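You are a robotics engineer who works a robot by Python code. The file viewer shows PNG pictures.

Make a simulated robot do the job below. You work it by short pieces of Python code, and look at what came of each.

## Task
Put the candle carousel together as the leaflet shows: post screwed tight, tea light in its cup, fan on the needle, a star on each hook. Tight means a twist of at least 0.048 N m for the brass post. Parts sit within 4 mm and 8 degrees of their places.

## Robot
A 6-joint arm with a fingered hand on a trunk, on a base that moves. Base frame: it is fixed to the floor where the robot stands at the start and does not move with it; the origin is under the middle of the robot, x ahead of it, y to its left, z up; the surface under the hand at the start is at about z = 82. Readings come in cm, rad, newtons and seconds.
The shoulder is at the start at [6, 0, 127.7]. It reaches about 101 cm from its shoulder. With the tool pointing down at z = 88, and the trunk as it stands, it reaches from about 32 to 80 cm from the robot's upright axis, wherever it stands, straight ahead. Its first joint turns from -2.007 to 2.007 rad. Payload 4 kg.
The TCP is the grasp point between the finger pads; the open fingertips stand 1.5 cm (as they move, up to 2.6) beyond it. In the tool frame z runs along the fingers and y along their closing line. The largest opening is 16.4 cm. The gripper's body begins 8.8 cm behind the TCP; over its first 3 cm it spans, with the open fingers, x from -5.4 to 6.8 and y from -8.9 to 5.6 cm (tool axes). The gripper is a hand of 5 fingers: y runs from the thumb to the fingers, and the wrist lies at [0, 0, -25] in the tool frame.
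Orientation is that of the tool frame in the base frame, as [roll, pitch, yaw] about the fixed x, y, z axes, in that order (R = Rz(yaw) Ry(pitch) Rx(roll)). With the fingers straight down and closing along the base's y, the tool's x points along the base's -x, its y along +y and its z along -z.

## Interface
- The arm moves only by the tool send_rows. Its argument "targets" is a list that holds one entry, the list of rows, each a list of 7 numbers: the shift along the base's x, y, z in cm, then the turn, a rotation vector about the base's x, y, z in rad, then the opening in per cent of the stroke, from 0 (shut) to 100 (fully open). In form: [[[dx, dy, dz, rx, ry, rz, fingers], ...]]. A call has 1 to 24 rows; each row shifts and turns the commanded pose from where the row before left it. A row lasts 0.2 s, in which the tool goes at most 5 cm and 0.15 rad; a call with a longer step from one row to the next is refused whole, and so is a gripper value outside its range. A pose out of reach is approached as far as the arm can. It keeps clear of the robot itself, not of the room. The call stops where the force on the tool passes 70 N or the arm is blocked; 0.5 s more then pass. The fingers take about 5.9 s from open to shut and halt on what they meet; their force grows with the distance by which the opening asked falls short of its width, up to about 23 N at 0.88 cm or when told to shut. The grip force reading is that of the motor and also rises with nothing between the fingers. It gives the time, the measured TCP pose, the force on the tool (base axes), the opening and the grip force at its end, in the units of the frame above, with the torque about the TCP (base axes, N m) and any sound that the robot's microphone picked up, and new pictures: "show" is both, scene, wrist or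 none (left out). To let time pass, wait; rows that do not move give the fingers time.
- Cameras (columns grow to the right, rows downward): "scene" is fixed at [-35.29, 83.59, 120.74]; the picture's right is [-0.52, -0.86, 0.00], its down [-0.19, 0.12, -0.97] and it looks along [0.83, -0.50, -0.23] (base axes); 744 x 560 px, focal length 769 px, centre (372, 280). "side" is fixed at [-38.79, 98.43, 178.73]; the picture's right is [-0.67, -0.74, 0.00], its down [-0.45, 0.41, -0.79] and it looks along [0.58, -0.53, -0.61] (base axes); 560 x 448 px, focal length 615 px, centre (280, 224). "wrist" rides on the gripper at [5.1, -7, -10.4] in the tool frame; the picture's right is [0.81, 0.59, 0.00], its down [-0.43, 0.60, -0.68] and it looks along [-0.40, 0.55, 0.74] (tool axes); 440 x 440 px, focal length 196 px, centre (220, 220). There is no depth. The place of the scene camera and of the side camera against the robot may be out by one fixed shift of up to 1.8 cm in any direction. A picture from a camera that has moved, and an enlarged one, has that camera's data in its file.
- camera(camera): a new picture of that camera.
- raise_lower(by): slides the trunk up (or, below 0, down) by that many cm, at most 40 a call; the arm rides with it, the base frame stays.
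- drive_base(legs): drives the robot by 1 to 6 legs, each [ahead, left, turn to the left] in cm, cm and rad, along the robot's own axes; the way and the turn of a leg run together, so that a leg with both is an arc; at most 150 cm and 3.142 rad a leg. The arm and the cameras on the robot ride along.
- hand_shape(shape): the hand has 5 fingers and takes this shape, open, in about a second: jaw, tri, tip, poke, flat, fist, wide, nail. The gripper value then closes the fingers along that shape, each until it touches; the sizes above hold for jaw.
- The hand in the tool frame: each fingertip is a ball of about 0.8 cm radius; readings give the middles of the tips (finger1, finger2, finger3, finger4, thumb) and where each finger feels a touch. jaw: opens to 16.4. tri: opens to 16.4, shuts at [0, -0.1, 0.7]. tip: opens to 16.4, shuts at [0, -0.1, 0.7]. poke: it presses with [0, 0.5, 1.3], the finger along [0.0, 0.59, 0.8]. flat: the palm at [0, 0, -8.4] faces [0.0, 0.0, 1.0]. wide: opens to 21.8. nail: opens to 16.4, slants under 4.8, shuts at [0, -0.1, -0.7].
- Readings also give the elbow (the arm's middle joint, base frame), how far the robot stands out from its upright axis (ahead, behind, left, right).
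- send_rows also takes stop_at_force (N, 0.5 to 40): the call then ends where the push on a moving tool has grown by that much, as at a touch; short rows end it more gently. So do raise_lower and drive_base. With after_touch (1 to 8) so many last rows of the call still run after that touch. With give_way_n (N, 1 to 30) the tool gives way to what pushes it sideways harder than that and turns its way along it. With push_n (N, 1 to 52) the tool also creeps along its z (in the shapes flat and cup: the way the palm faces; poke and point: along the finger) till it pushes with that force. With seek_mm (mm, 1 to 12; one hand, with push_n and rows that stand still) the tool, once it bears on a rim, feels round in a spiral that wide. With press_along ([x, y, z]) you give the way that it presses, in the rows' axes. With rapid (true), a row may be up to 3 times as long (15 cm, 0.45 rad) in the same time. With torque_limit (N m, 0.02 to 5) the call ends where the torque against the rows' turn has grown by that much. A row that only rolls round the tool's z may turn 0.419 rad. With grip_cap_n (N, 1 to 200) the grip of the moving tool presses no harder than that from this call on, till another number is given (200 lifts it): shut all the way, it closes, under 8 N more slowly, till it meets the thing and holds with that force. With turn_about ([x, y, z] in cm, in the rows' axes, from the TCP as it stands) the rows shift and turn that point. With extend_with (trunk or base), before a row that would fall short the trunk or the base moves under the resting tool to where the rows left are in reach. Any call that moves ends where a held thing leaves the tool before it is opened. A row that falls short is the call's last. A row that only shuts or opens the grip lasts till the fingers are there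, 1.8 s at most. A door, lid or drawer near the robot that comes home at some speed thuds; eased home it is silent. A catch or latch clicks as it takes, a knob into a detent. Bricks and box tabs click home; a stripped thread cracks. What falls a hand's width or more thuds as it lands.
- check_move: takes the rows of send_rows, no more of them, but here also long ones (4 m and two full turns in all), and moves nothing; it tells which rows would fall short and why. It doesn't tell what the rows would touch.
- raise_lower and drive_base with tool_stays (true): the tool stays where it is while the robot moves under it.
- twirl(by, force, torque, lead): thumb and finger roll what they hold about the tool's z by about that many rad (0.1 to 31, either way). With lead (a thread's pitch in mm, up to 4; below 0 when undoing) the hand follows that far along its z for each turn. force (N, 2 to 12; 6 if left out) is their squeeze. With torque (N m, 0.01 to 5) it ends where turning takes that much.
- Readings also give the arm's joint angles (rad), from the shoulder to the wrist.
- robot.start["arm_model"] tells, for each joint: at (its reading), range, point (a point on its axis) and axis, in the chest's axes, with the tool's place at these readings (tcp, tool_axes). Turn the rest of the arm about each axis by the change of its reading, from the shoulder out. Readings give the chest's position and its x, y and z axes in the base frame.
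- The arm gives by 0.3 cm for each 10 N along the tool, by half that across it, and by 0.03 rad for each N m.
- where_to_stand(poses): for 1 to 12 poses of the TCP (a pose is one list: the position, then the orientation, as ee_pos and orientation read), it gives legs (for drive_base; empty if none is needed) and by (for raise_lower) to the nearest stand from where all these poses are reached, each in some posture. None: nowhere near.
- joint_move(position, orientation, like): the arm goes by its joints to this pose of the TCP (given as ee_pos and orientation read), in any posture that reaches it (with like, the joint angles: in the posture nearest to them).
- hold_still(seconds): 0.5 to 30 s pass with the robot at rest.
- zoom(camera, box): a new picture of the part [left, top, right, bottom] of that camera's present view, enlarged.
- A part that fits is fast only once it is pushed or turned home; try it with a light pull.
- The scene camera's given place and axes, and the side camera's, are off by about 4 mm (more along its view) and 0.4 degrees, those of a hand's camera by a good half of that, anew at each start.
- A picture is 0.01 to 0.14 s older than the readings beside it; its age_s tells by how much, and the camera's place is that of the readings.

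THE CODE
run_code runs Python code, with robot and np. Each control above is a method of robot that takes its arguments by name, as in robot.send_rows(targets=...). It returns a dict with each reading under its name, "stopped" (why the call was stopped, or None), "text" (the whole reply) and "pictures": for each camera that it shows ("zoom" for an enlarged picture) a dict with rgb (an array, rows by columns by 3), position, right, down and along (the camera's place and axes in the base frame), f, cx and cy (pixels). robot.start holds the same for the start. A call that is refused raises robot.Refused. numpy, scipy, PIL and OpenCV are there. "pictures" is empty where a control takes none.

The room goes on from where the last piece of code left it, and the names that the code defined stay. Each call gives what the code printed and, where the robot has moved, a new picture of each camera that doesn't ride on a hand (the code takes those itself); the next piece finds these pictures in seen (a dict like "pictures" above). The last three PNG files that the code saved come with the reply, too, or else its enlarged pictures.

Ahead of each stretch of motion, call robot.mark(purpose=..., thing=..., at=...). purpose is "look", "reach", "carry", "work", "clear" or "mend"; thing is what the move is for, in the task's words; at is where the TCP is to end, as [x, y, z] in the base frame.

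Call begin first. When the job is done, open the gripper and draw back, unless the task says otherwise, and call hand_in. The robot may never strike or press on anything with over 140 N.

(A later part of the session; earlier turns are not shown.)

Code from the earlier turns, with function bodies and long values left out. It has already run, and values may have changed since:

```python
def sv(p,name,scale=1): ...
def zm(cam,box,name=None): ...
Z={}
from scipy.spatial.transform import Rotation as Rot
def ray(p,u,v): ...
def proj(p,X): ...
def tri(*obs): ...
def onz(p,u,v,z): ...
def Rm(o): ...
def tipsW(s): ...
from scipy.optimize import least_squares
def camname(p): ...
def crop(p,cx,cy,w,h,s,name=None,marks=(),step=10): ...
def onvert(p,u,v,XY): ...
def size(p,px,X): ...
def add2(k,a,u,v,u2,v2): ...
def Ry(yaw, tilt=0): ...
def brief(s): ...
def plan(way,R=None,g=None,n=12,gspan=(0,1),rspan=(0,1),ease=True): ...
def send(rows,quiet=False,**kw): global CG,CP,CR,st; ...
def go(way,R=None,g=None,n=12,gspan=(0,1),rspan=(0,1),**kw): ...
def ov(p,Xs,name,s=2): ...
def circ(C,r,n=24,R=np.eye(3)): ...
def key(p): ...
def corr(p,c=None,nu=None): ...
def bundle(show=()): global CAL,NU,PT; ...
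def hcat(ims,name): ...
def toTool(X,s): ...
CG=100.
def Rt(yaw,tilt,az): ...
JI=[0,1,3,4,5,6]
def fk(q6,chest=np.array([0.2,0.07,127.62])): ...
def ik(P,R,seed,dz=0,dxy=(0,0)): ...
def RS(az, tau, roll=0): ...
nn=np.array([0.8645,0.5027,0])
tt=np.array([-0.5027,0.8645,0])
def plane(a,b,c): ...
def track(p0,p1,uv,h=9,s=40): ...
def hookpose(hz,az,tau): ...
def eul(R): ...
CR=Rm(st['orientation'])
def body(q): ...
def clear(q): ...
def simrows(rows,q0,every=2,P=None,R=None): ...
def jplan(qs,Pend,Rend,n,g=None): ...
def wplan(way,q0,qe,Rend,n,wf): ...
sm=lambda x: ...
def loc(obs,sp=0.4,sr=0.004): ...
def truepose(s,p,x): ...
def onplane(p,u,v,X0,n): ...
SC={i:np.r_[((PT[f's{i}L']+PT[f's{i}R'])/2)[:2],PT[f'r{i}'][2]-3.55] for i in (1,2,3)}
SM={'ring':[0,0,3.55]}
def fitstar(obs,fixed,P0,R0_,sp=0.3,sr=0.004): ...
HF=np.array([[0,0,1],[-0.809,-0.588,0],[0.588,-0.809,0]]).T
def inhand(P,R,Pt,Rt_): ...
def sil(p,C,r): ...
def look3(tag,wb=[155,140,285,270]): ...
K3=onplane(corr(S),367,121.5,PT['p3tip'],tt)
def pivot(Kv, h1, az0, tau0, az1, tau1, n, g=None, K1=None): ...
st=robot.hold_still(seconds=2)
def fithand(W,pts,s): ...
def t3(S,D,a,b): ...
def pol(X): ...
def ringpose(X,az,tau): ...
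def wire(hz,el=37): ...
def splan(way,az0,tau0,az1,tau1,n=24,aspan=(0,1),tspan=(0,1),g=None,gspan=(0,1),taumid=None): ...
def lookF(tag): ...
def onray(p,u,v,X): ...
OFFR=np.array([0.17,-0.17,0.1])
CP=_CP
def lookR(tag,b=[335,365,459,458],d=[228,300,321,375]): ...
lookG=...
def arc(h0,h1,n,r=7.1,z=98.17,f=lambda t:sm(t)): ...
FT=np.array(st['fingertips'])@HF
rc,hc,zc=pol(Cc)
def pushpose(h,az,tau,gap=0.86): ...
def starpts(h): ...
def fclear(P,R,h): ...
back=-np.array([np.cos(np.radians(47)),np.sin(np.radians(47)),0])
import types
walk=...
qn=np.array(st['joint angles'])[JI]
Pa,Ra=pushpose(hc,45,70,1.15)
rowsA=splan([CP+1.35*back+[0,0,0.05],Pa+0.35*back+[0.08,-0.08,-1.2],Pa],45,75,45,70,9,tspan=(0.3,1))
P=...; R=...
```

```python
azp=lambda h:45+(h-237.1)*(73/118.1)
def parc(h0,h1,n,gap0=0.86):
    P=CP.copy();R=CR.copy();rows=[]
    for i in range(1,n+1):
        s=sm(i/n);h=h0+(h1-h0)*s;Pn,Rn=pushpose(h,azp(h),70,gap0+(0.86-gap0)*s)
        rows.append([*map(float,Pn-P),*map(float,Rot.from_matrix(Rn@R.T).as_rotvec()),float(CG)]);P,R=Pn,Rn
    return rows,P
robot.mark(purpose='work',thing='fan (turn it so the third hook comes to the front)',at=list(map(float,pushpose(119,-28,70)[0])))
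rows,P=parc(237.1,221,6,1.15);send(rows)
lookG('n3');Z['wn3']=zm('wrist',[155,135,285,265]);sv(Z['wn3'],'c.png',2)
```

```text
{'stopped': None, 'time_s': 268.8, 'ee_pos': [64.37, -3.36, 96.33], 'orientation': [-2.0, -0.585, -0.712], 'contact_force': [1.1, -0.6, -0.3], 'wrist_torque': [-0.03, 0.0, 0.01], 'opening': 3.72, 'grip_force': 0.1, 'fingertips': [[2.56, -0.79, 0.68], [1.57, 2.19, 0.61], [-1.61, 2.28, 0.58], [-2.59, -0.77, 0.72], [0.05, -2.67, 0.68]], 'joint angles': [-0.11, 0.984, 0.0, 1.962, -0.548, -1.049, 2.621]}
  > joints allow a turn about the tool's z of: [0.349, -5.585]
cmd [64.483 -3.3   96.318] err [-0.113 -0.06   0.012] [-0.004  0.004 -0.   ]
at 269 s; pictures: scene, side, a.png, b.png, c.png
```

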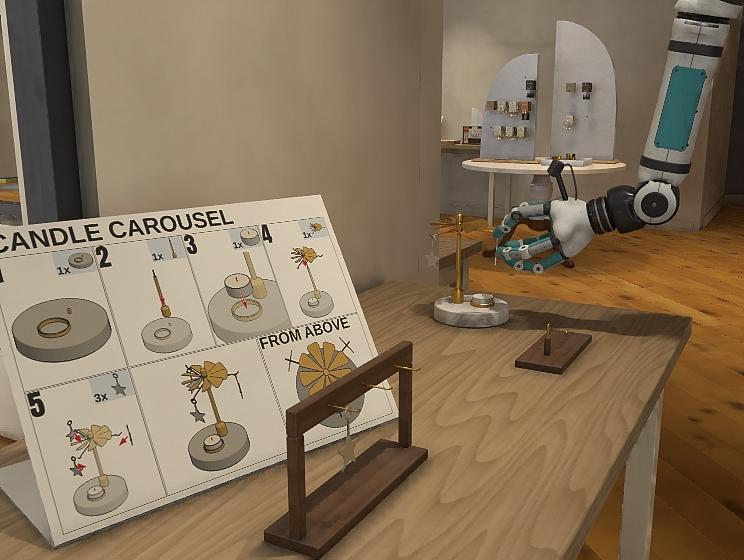

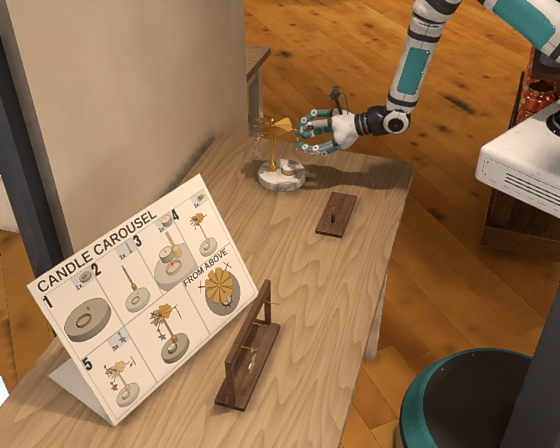

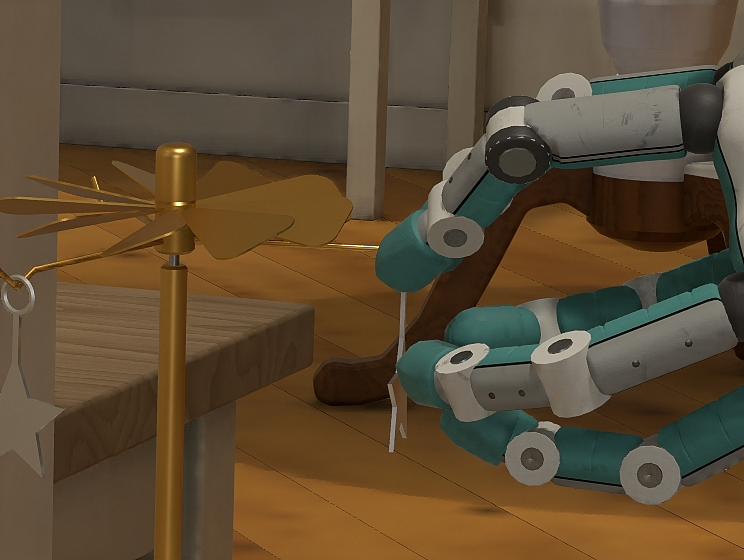

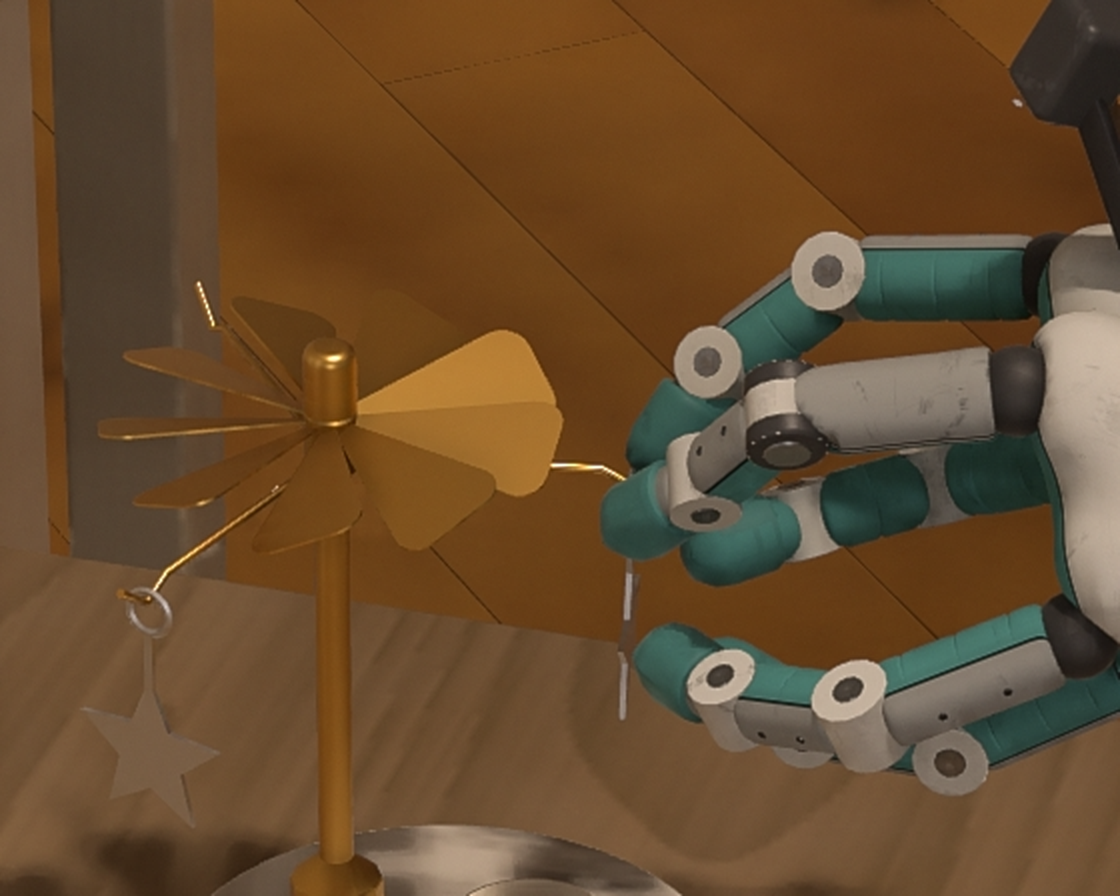

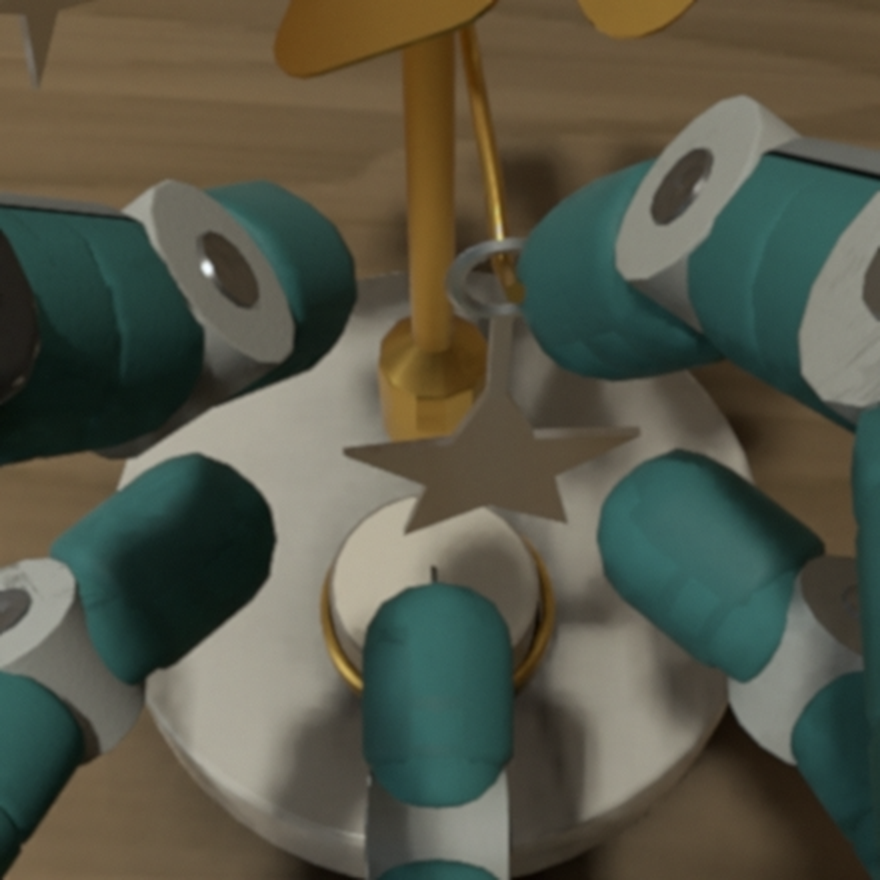

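```python
rc=7.27;zc=98.06
rows,P=parc(221,118.5,24)
qn=np.array(st['joint angles'])[JI];simrows(rows,qn,8)
send(rows)
lookF('n4');Z['wn4']=zm('wrist',[155,135,285,265]);sv(Z['wn4'],'c.png',2)
```

```text
7 [62.8  0.6 96.3] [-0.39  0.98  2.02  0.11 -1.07  2.5 ] 0.0 {'leaf': 32.5, 'rack': 41.2, 'fan': -1.0, 'stand': 10.8, 'deck': 19.6, 'table': 9.4}
15 [63.8  6.5 96.3] [-0.69  1.06  1.74  1.   -1.01  2.2 ] 0.0 {'leaf': 21.3, 'rack': 26.1, 'fan': -0.9, 'stand': 10.0, 'deck': 18.0, 'table': 9.4}
23 [66.8  9.7 96.3] [-0.77  1.24  1.29  1.53 -1.11  1.85] 0.0 {'leaf': 10.1, 'rack': 19.9, 'fan': -0.9, 'stand': 14.6, 'deck': 19.8, 'table': 9.4}
max step 0.7759826283673782 0.05751344215796595
{'stopped': None, 'time_s': 274.7, 'ee_pos': [66.76, 9.59, 96.29], 'orientation': [-1.997, -0.59, -1.822], 'contact_force': [-0.6, -0.4, -1.0], 'wrist_torque': [-0.01, -0.01, 0.0], 'opening': 3.7, 'grip_force': 0.0, 'fingertips': [[2.56, -0.79, 0.68], [1.57, 2.19, 0.61], [-1.61, 2.28, 0.58], [-2.59, -0.77, 0.72], [0.05, -2.67, 0.68]], 'joint angles': [-0.766, 1.227, 0.0, 1.3, 1.534, -1.112, 1.85]}
  > joints allow a turn about the tool's z of: [1.047, -4.712]
cmd [66.849  9.694 96.278] err [-0.089 -0.104  0.012] [-0.004  0.004 -0.003]
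at 275 s; pictures: scene, side, a.png, b.png, c.png
```

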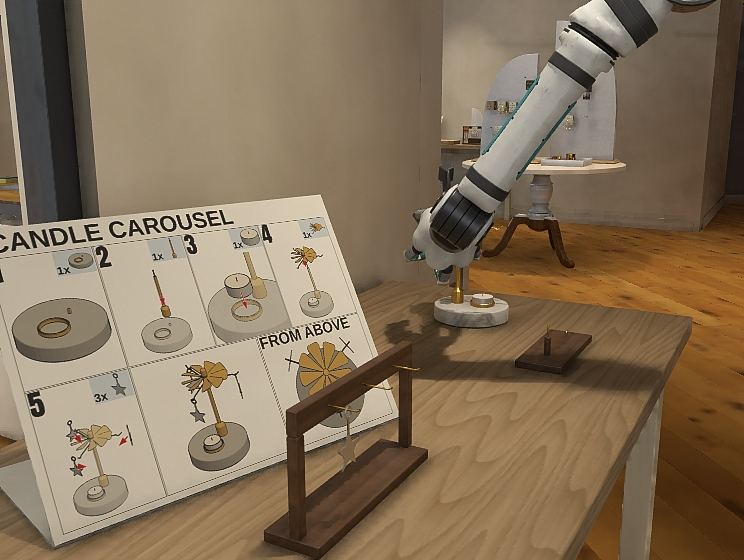

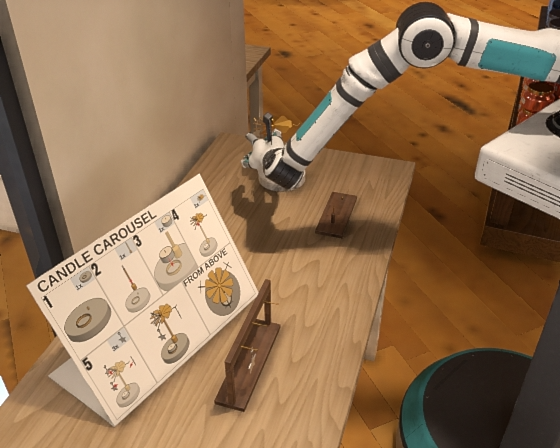

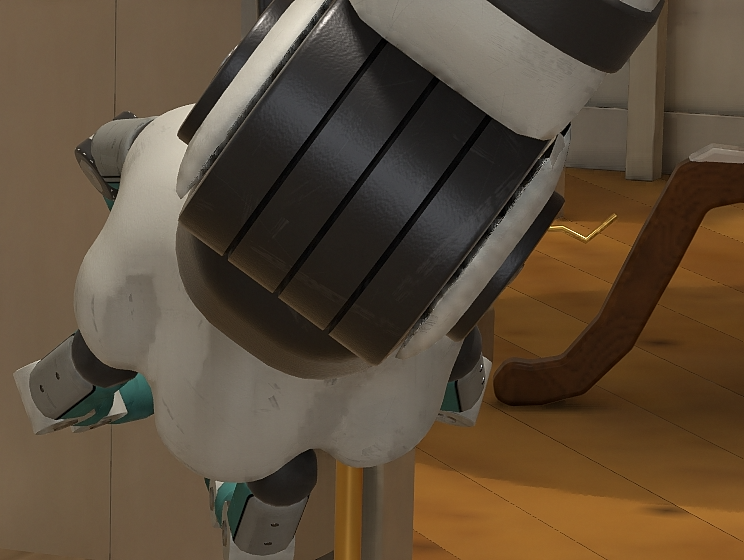

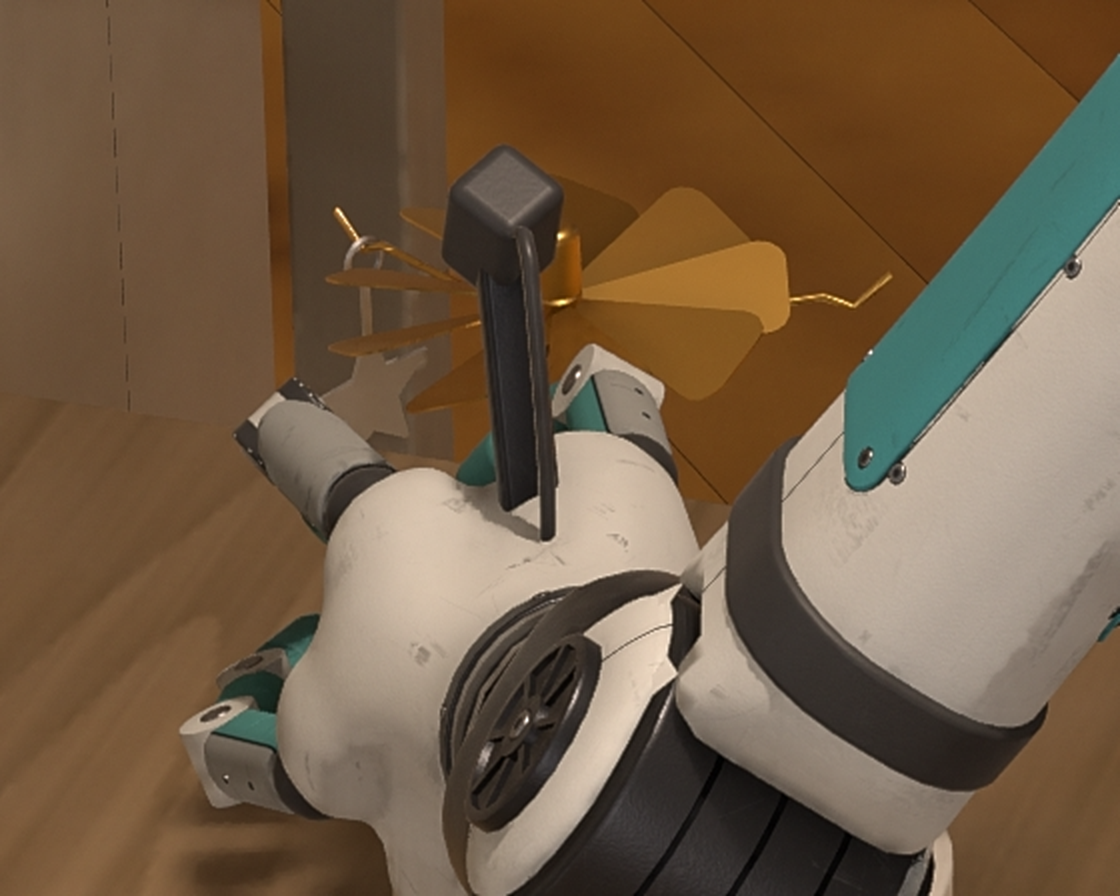

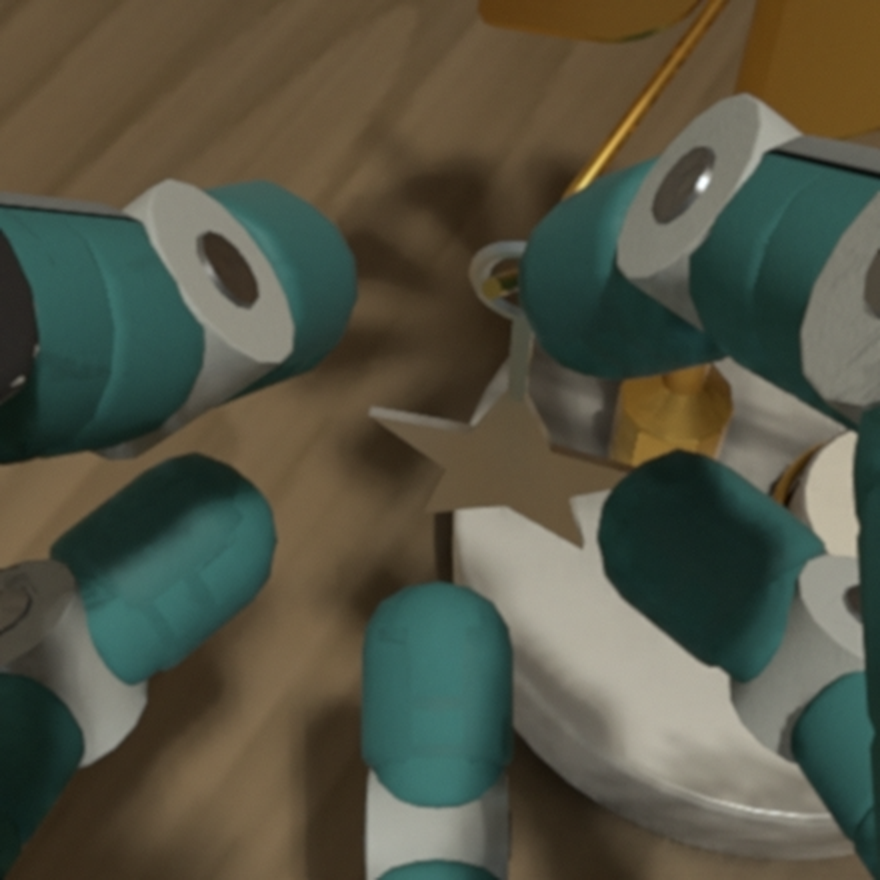

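```python
S,D=Z['n4_sc'],Z['n4_sd']
HC=t3(S,D,(615,215),(890,275));VC=t3(S,D,(586,239),(853,305));print(HC,pol(HC),VC,pol(VC))
RK=RS(30.2,80);G=SC[1]+0.45*RK[:,2]-OFFR
print(SC,{k:PT[k] for k in ('r1','r2','r3')},G,nn,tt,K3)
d165=np.array([np.cos(np.radians(165)),np.sin(np.radians(165)),0])
pre=G-4.2*RK[:,2]
rows=splan([CP+2.5*d165,[55,13.5,96.2],[38,21.5,96],[22,37,93],pre],azp(118.5),70,30.2,80,24,aspan=(0.08,0.9),tspan=(0.1,1),g=21,gspan=(0.5,0.55))
qn=np.array(st['joint angles'])[JI];simrows(rows,qn,1)
print(robot.check_move(targets=[rows])['text'][:300])
```

```text
[67.618 -4.89  98.827] (np.float64(7.62), np.float64(239.2), np.float64(98.83)) [68.141 -4.257 98.101] (np.float64(6.8), np.float64(240.2), np.float64(98.1))
{1: array([19.499, 53.298, 90.187]), 2: array([22.458, 48.133, 90.177]), 3: array([25.444, 42.959, 90.162])} {'r1': array([19.5  , 53.292, 93.737]), 'r2': array([22.494, 48.096, 93.727]), 'r3': array([25.481, 42.913, 93.712])} [19.712 53.691 90.009] [0.865 0.503 0.   ] [-0.503  0.865  0.   ] [24.82  42.523 94.016]
0 [66.   9.9 96.3] [-0.78  1.23  1.31  1.54 -1.12  1.86] 0.0 {'leaf': 10.0, 'rack': 19.3, 'fan': -0.3, 'stand': 14.1, 'deck': 19.6, 'table': 9.4}
1 [64.9 10.2 96.3] [-0.8   1.22  1.34  1.54 -1.13  1.88] 0.0 {'leaf': 10.1, 'rack': 18.5, 'fan': 0.6, 'stand': 13.4, 'deck': 19.2, 'table': 9.4}
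2 [63.4 10.6 96.3] [-0.82  1.19  1.4   1.51 -1.12  1.92] 0.0 {'leaf': 10.9, 'rack': 17.7, 'fan': 1.7, 'stand': 12.5, 'deck': 18.7, 'table': 9.4}
3 [61.5 11.2 96.3] [-0.84  1.16  1.47  1.48 -1.13  1.97] 0.0 {'leaf': 11.9, 'rack': 16.7, 'fan': 3.3, 'stand': 11.4, 'deck': 18.0, 'table': 9.4}
4 [59.1 12.  96.2] [-0.88  1.14  1.55  1.45 -1.13  2.03] 0.0 {'leaf': 13.4, 'rack': 15.7, 'fan': 5.6, 'stand': 10.5, 'deck': 17.2, 'table': 9.3}
5 [56.4 13.  96.2] [-0.92  1.11  1.62  1.42 -1.15  2.08] 0.0 {'leaf': 14.8, 'rack': 14.9, 'fan': 8.2, 'stand': 9.2, 'deck': 16.1, 'table': 9.3}
6 [53.6 14.  96.2] [-0.97  1.09  1.69  1.39 -1.16  2.14] 0.0 {'leaf': 14.3, 'rack': 14.5, 'fan': 11.1, 'stand': 8.5, 'deck': 14.7, 'table': 9.2}
7 [50.5 15.3 96.2] [-1.03  1.07  1.75  1.37 -1.18  2.19] 0.0 {'leaf': 14.0, 'rack': 14.5, 'fan': 14.3, 'stand': 8.4, 'deck': 13.4, 'table': 9.2}
8 [47.1 16.7 96.1] [-1.1   1.06  1.81  1.35 -1.2   2.24] 0.0 {'leaf': 13.0, 'rack': 15.2, 'fan': 17.9, 'stand': 9.2, 'deck': 12.4, 'table': 9.1}
9 [43.6 18.4 96.1] [-1.18  1.05  1.85  1.35 -1.22  2.27] 0.0 {'leaf': 12.4, 'rack': 15.6, 'fan': 21.7, 'stand': 11.0, 'deck': 11.8, 'table': 9.0}
10 [40.1 20.2 96. ] [-1.25  1.05  1.88  1.35 -1.23  2.3 ] 0.0 {'leaf': 12.3, 'rack': 13.8, 'fan': 25.6, 'stand': 13.5, 'deck': 11.8, 'table': 8.9}
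11 [36.9 22.2 96. ] [-1.33  1.06  1.89  1.35 -1.25  2.31] 0.0 {'leaf': 12.6, 'rack': 11.9, 'fan': 29.4, 'stand': 16.3, 'deck': 12.2, 'table': 8.8}
12 [33.7 24.6 95.6] [-1.4   1.08  1.87  1.36 -1.26  2.32] 0.0 {'leaf': 12.7, 'rack': 9.4, 'fan': 33.4, 'stand': 19.6, 'deck': 12.8, 'table': 8.5}
13 [30.5 27.3 95.1] [-1.47  1.1   1.84  1.37 -1.27  2.31] 0.0 {'leaf': 13.2, 'rack': 7.3, 'fan': 37.6, 'stand': 23.1, 'deck': 13.5, 'table': 7.9}
14 [27.5 30.1 94.5] [-1.53  1.14  1.78  1.37 -1.28  2.29] 0.0 {'leaf': 14.2, 'rack': 6.0, 'fan': 41.5, 'stand': 26.7, 'deck': 14.2, 'table': 7.2}
15 [24.9 33.  93.8] [-1.58  1.17  1.72  1.37 -1.28  2.26] 0.0 {'leaf': 15.6, 'rack': 5.0, 'fan': 45.1, 'stand': 30.2, 'deck': 14.9, 'table': 6.5}
16 [22.8 35.8 93.2] [-1.62  1.21  1.65  1.36 -1.27  2.23] 0.0 {'leaf': 16.7, 'rack': 4.7, 'fan': 48.3, 'stand': 33.3, 'deck': 15.4, 'table': 5.9}
17 [21.2 38.5 92.8] [-1.64  1.25  1.58  1.33 -1.27  2.2 ] 0.0 {'leaf': 17.3, 'rack': 4.8, 'fan': 51.0, 'stand': 36.1, 'deck': 15.6, 'table': 5.4}
18 [19.8 41.1 92.3] [-1.66  1.28  1.51  1.31 -1.26  2.16] 0.0 {'leaf': 17.8, 'rack': 4.7, 'fan': 53.5, 'stand': 38.8, 'deck': 15.9, 'table': 4.9}
19 [18.6 43.6 91.9] [-1.67  1.32  1.43  1.3  -1.24  2.13] 0.0 {'leaf': 18.2, 'rack': 4.5, 'fan': 55.8, 'stand': 41.3, 'deck': 16.2, 'table': 4.5}
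20 [17.7 46.  91.6] [-1.68  1.36  1.35  1.28 -1.23  2.09] 0.0 {'leaf': 18.4, 'rack': 4.2, 'fan': 57.8, 'stand': 43.5, 'deck': 16.5, 'table': 4.1}
21 [17.  48.1 91.2] [-1.68  1.4   1.25  1.28 -1.21  2.04] 0.0 {'leaf': 18.4, 'rack': 3.8, 'fan': 59.7, 'stand': 45.5, 'deck': 16.9, 'table': 3.8}
22 [16.5 50.  91. ] [-1.69  1.45  1.15  1.31 -1.21  1.98] 0.0 {'leaf': 18.4, 'rack': 3.4, 'fan': 61.3, 'stand': 47.3, 'deck': 17.3, 'table': 3.5}
23 [16.1 51.6 90.7] [-1.69  1.5   1.05  1.33 -1.2   1.93] 0.0 {'leaf': 18.3, 'rack': 3.0, 'fan': 62.5, 'stand': 48.8, 'deck': 17.7, 'table': 3.2}
max step 4.1895292603872845 0.06555914975290753
every row is in reach
fingertips at the last pose, as now bent (base frame): [[17.8, 50.6, 92.8], [17.8, 49.5, 89.8], [16.3, 51.6, 88.0], [15.2, 54.0, 89.8], [16.2, 53.4, 92.8]]
at 275 s; pictures: scene, side
```

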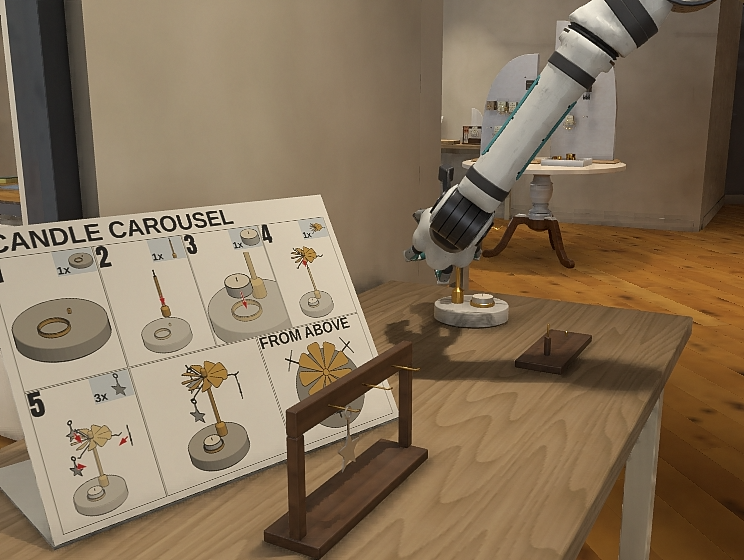

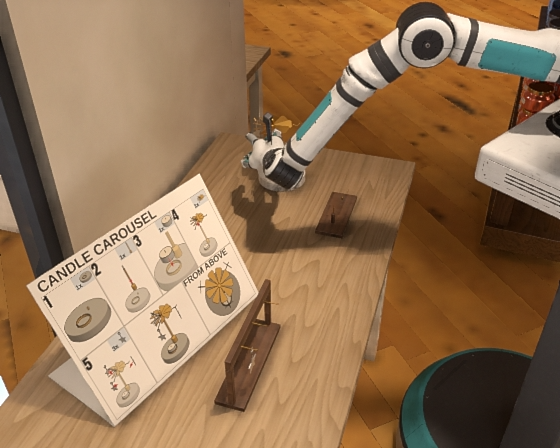

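```python
rows=splan([CP+2.5*d165,[55,13.5,96.2],[38,21.5,96],[21.3,37,93],pre],azp(118.5),70,30.2,80,24,aspan=(0.08,0.9),tspan=(0.1,1),g=21,gspan=(0.5,0.54))
print(np.linalg.norm(np.array(rows)[:,:3],axis=1).max())
robot.mark(purpose='reach',thing='star 3 on the rack',at=list(map(float,G)))
send(rows)
lookR('n5',[285,390,409,483],[205,320,298,395])
```

```text
4.277135651243361
{'stopped': None, 'time_s': 280.6, 'ee_pos': [16.06, 51.54, 90.68], 'orientation': [-1.78, -0.62, -0.922], 'contact_force': [0.2, -0.4, 0.4], 'wrist_torque': [0.02, -0.01, 0.01], 'opening': 3.45, 'grip_force': 0.1, 'fingertips': [[2.45, -0.67, 0.65], [1.5, 2.09, 0.61], [-1.56, 1.98, 0.71], [-2.41, -0.8, 0.74], [0.0, -2.55, 0.7]], 'joint angles': [-1.689, 1.485, 0.0, 1.072, 1.319, -1.206, 1.941]}
  > joints allow a turn about the tool's z of: [1.047, -4.887]
cmd [16.137 51.611 90.738] err [-0.077 -0.071 -0.058] [ 0.001 -0.005 -0.001]
at 281 s; pictures: scene, side, a.png, b.png, c.png
```

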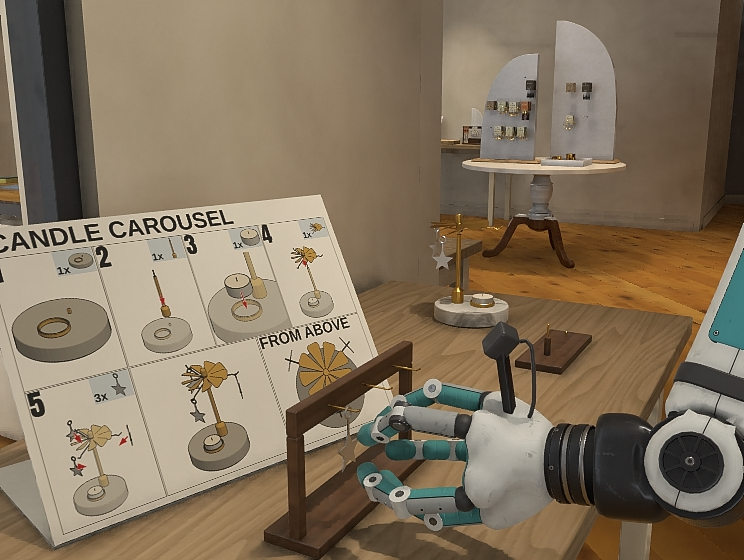

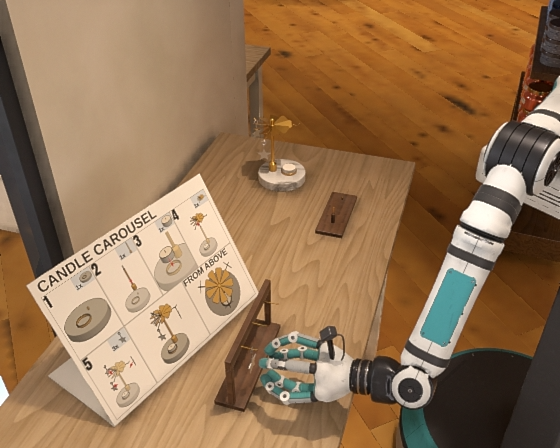

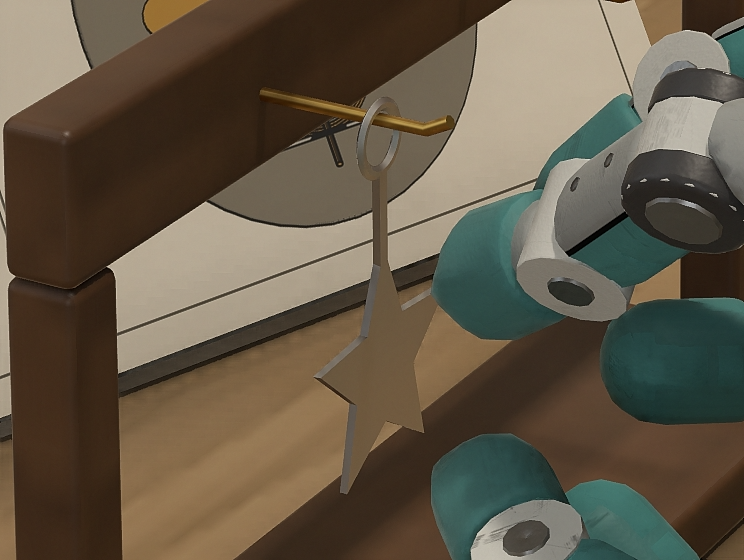

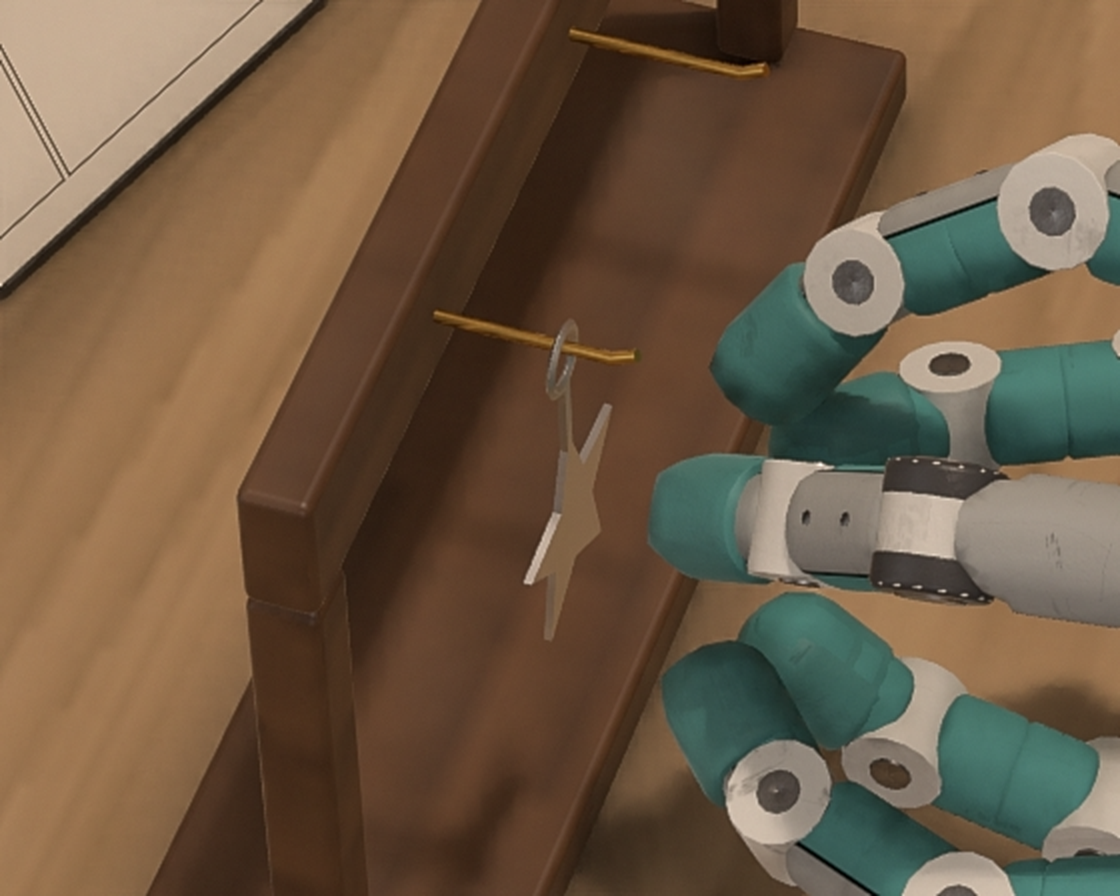

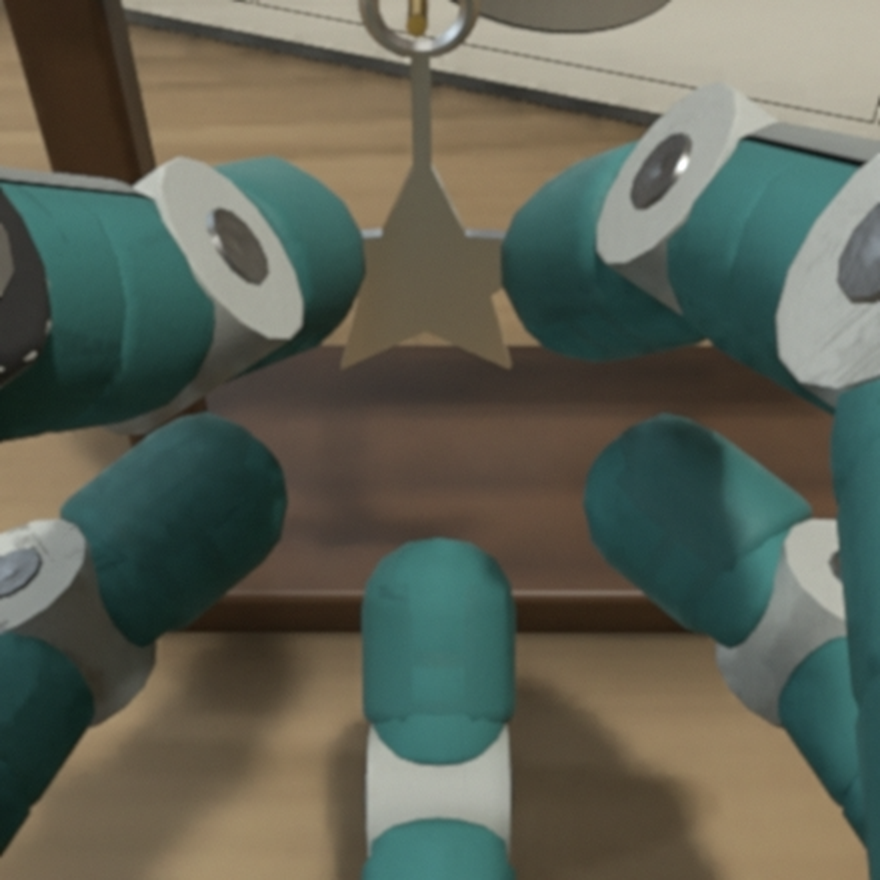

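```python
W=Z['wn5']
fithand(W,[('BL',341,368),('BR',513,369),('NB',427,333),('UL',384,237),('UR',466,237),('NR',492,297),('ring',418,3)],st)
def fit2(W,pts,s):
    q=corr(W,None,{});P=np.array(s['ee_pos']);R=Rm(s['orientation'])@HF
    Rr=Rot.from_euler('y',-10,degrees=True).as_matrix()
    o=least_squares(lambda x:np.concatenate([proj(q,P+R@(x+Rr@SM[k]))-[u/2,v/2] for k,u,v in pts]),[3.7,0,0]);print(o.x,o.fun.round(1))
fit2(W,[('BL',341,368),('BR',513,369),('NB',427,333),('UL',384,237),('UR',466,237),('NR',492,297),('ring',418,3)],st)
print([k for k in Z if k.startswith('wm')])
sv(Z['wm1'],'a.png',2);sv(Z['wm2'],'b.png',2)
```

```text
star in hand [ 3.693 -0.02   0.012 -0.843 -9.97  -0.028] ring [ 3.079 -0.01   3.508] res [ 0.3  0.8  0.3  0.8 -0.2 -0.6 -1.5 -1.1  0.7 -0.9  0.1 -0.1  0.3  1.
  0.1]
[ 3.68  -0.019  0.018] [ 0.   1.3  0.1  0.5 -0.4 -0.5 -1.5 -0.9  0.7 -1.   0.1 -0.3  0.8  0.9]
['wm1', 'wm2', 'wm3', 'wm4', 'wm5', 'wm6', 'wm7', 'wm8', 'wm9']
at 281 s; pictures: a.png, b.png
```

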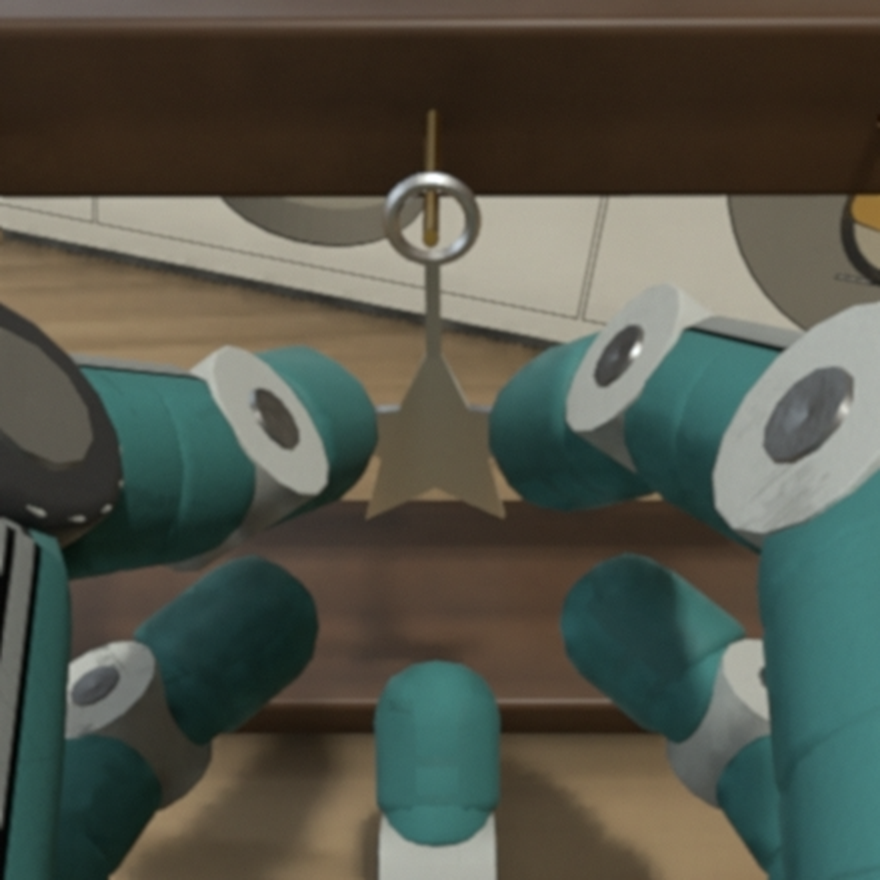

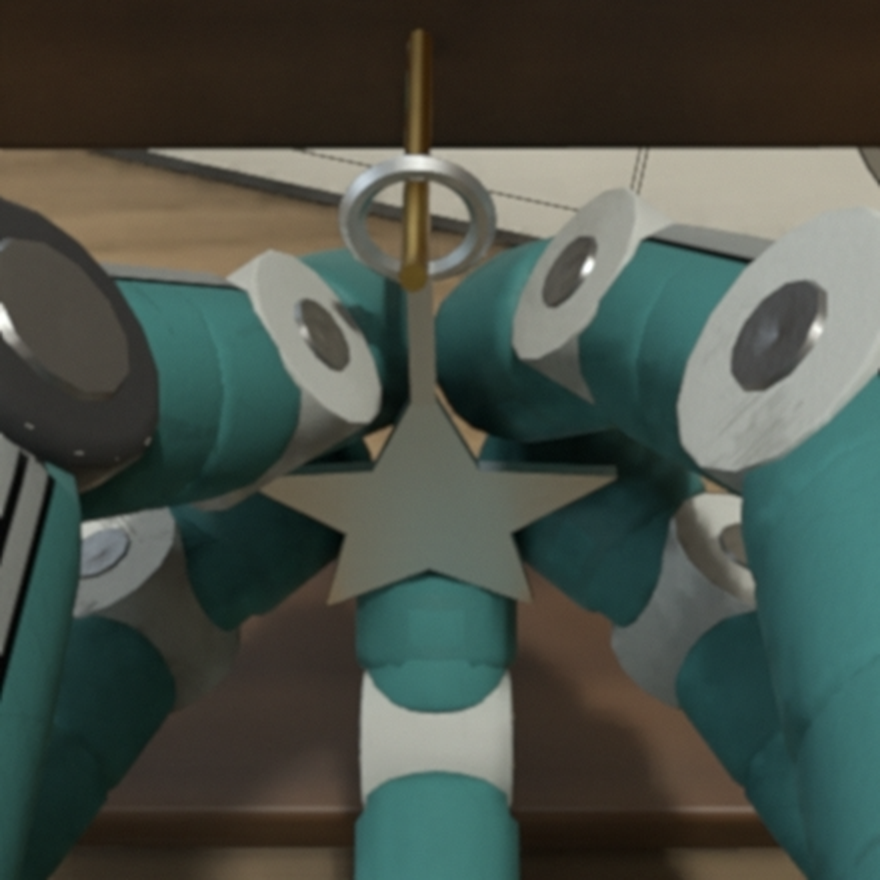

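```python
rows=plan([G+0.07*tt+[0,0,0.04]],None,18,n=7,gspan=(0.6,1))+[[0,0,0,0,0,0,g] for g in (15,13,11,9,9)]
send(rows)
lookR('n6',[285,390,409,483],[205,320,298,395])
```

```text
{'stopped': None, 'time_s': 284.8, 'ee_pos': [19.64, 53.55, 90.01], 'orientation': [-1.78, -0.62, -0.922], 'contact_force': [0.7, -0.4, -0.3], 'wrist_torque': [0.01, 0.03, -0.02], 'opening': 1.5, 'grip_force': 0.0, 'fingertips': [[1.3, -0.41, 0.58], [0.83, 1.1, 0.6], [-0.8, 1.1, 0.65], [-1.21, -0.41, 0.6], [0.03, -1.36, 0.54]], 'joint angles': [-1.628, 1.55, 0.0, 0.946, 1.29, -1.155, 1.888]}
  > mean force: [0.03, -0.22, 0.17]
  > joints allow a turn about the tool's z of: [1.047, -4.887]
cmd [19.677 53.752 90.049] err [-0.037 -0.202 -0.039] [ 0.001 -0.005 -0.001]
at 285 s; pictures: scene, side, a.png, b.png, c.png
```

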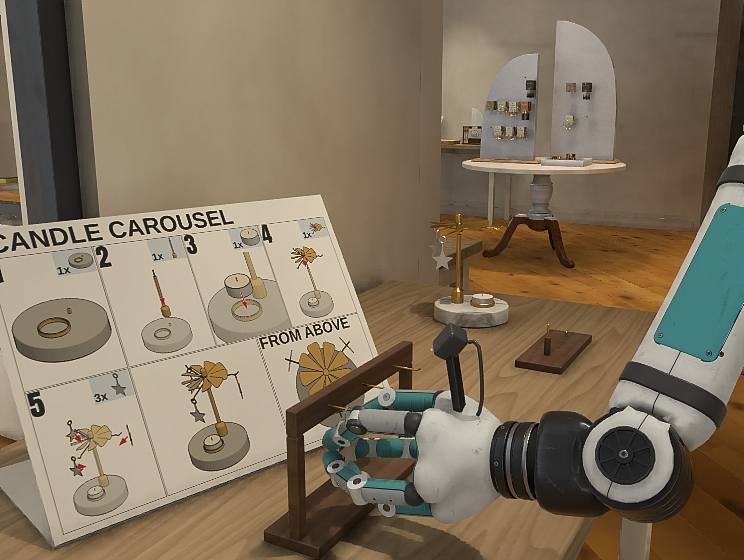

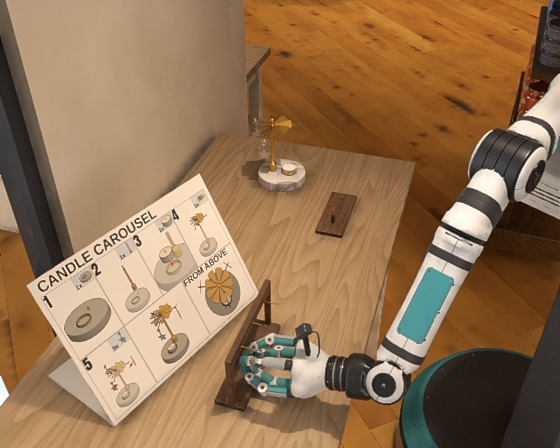

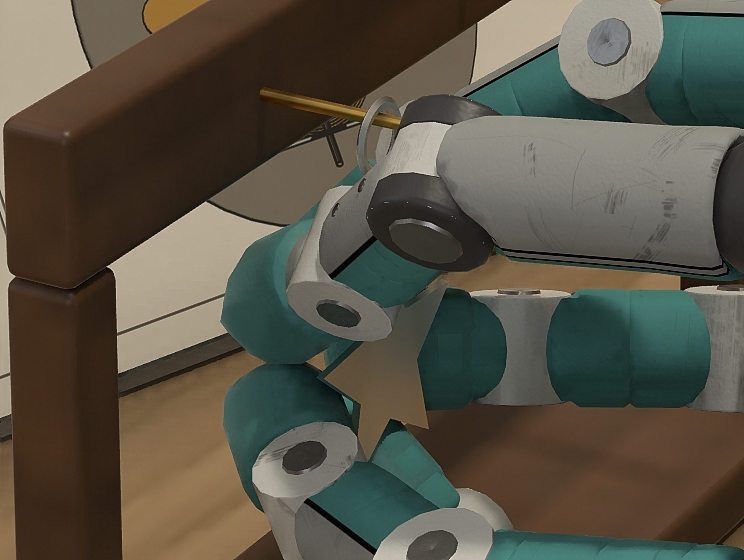

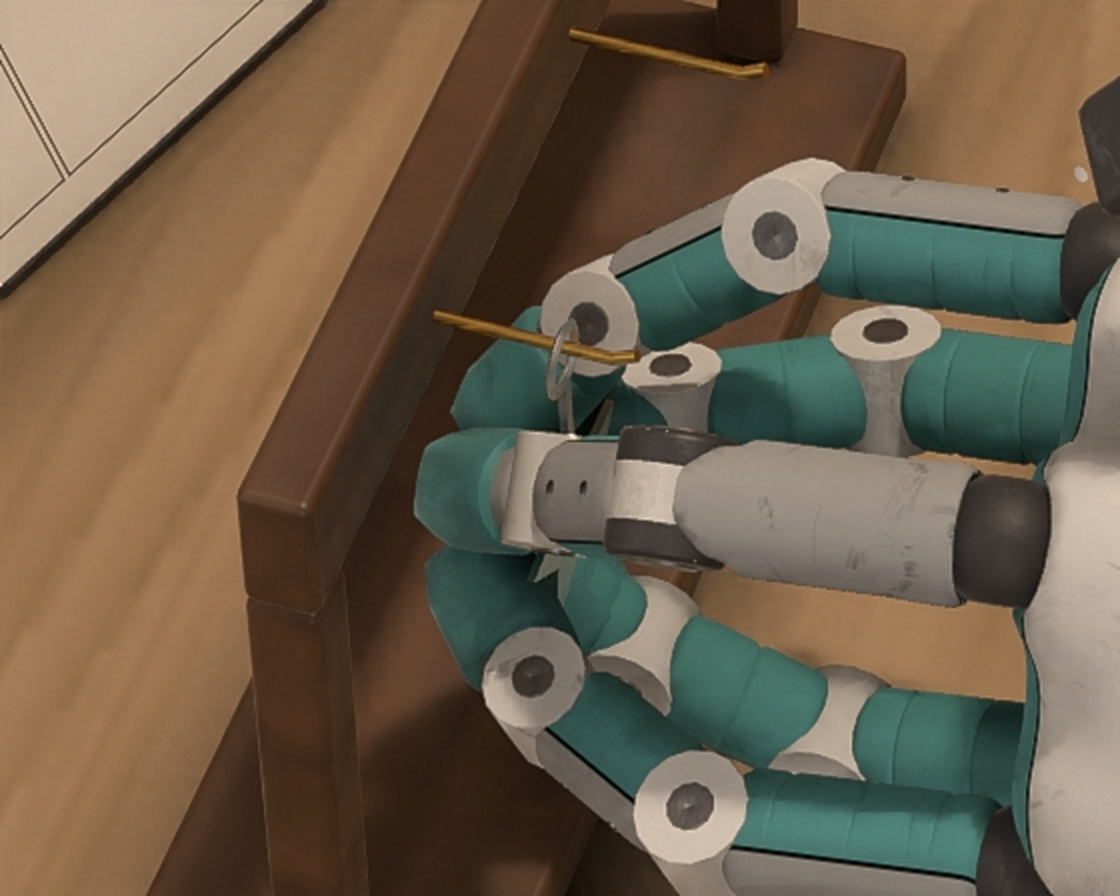

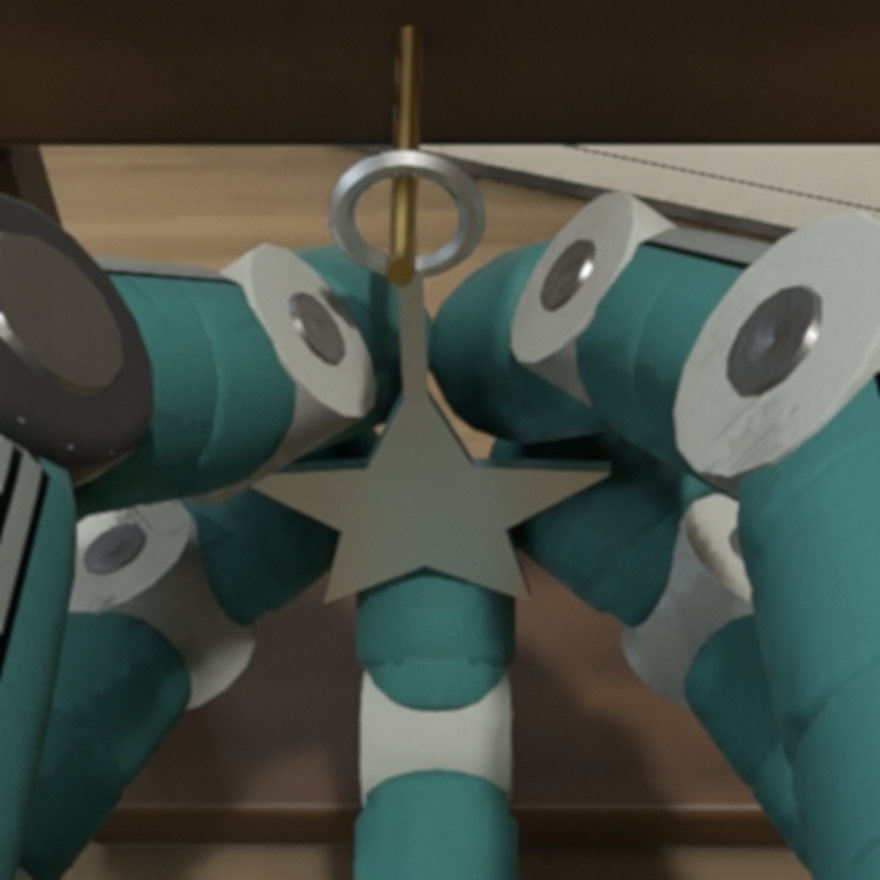

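```python
OFFV=OFFR-0.17*tt
rows,P=pivot(PT['r1']+[0,0,0.31],[-0.38,0,3.58],30.2,80,30.2,52,11,K1=K3+PT['r1']-PT['r3'])
qn=np.array(st['joint angles'])[JI];simrows(rows,qn,4)
robot.mark(purpose='carry',thing='star 3 off its peg',at=list(map(float,P-2.2*nn+[0,0,1.4])))
send(rows)
lookR('n7',[285,385,409,478],[205,320,298,395])
```

```text
h0 [-1.116  0.095  3.762] end [16.937 52.26  90.886]
3 [18.7 53.2 90.2] [-1.63  1.45  1.04  1.41 -1.02  1.83] 0.0 {'leaf': 15.5, 'rack': 0.7, 'fan': 61.5, 'stand': 48.7, 'deck': 18.6, 'table': 3.3}
7 [17.5 52.6 90.6] [-1.62  1.32  1.14  1.6  -0.86  1.68] 0.0 {'leaf': 16.8, 'rack': 1.5, 'fan': 61.8, 'stand': 48.9, 'deck': 19.6, 'table': 4.4}
10 [16.9 52.3 90.9] [-1.61  1.27  1.17  1.74 -0.78  1.56] 0.0 {'leaf': 17.5, 'rack': 1.8, 'fan': 61.9, 'stand': 49.0, 'deck': 20.3, 'table': 5.1}
max step 0.3707987006340158 0.055441413053584
{'stopped': None, 'time_s': 287.6, 'ee_pos': [16.81, 52.2, 90.91], 'orientation': [-2.339, -0.486, -0.622], 'contact_force': [0.2, 0.8, -0.3], 'wrist_torque': [-0.01, 0.02, 0.0], 'opening': 1.54, 'grip_force': 0.1, 'fingertips': [[1.48, -0.5, 0.7], [0.85, 1.3, 0.6], [-0.88, 1.16, 0.74], [-1.44, -0.54, 0.61], [-0.01, -1.6, 0.73]], 'joint angles': [-1.604, 1.255, 0.0, 1.187, 1.726, -0.78, 1.578]}
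  > joints allow a turn about the tool's z of: [1.396, -4.538]
cmd [16.937 52.26  90.886] err [-0.127 -0.06   0.024] [-0.003 -0.003  0.001]
at 288 s; pictures: scene, side, a.png, b.png, c.png
```

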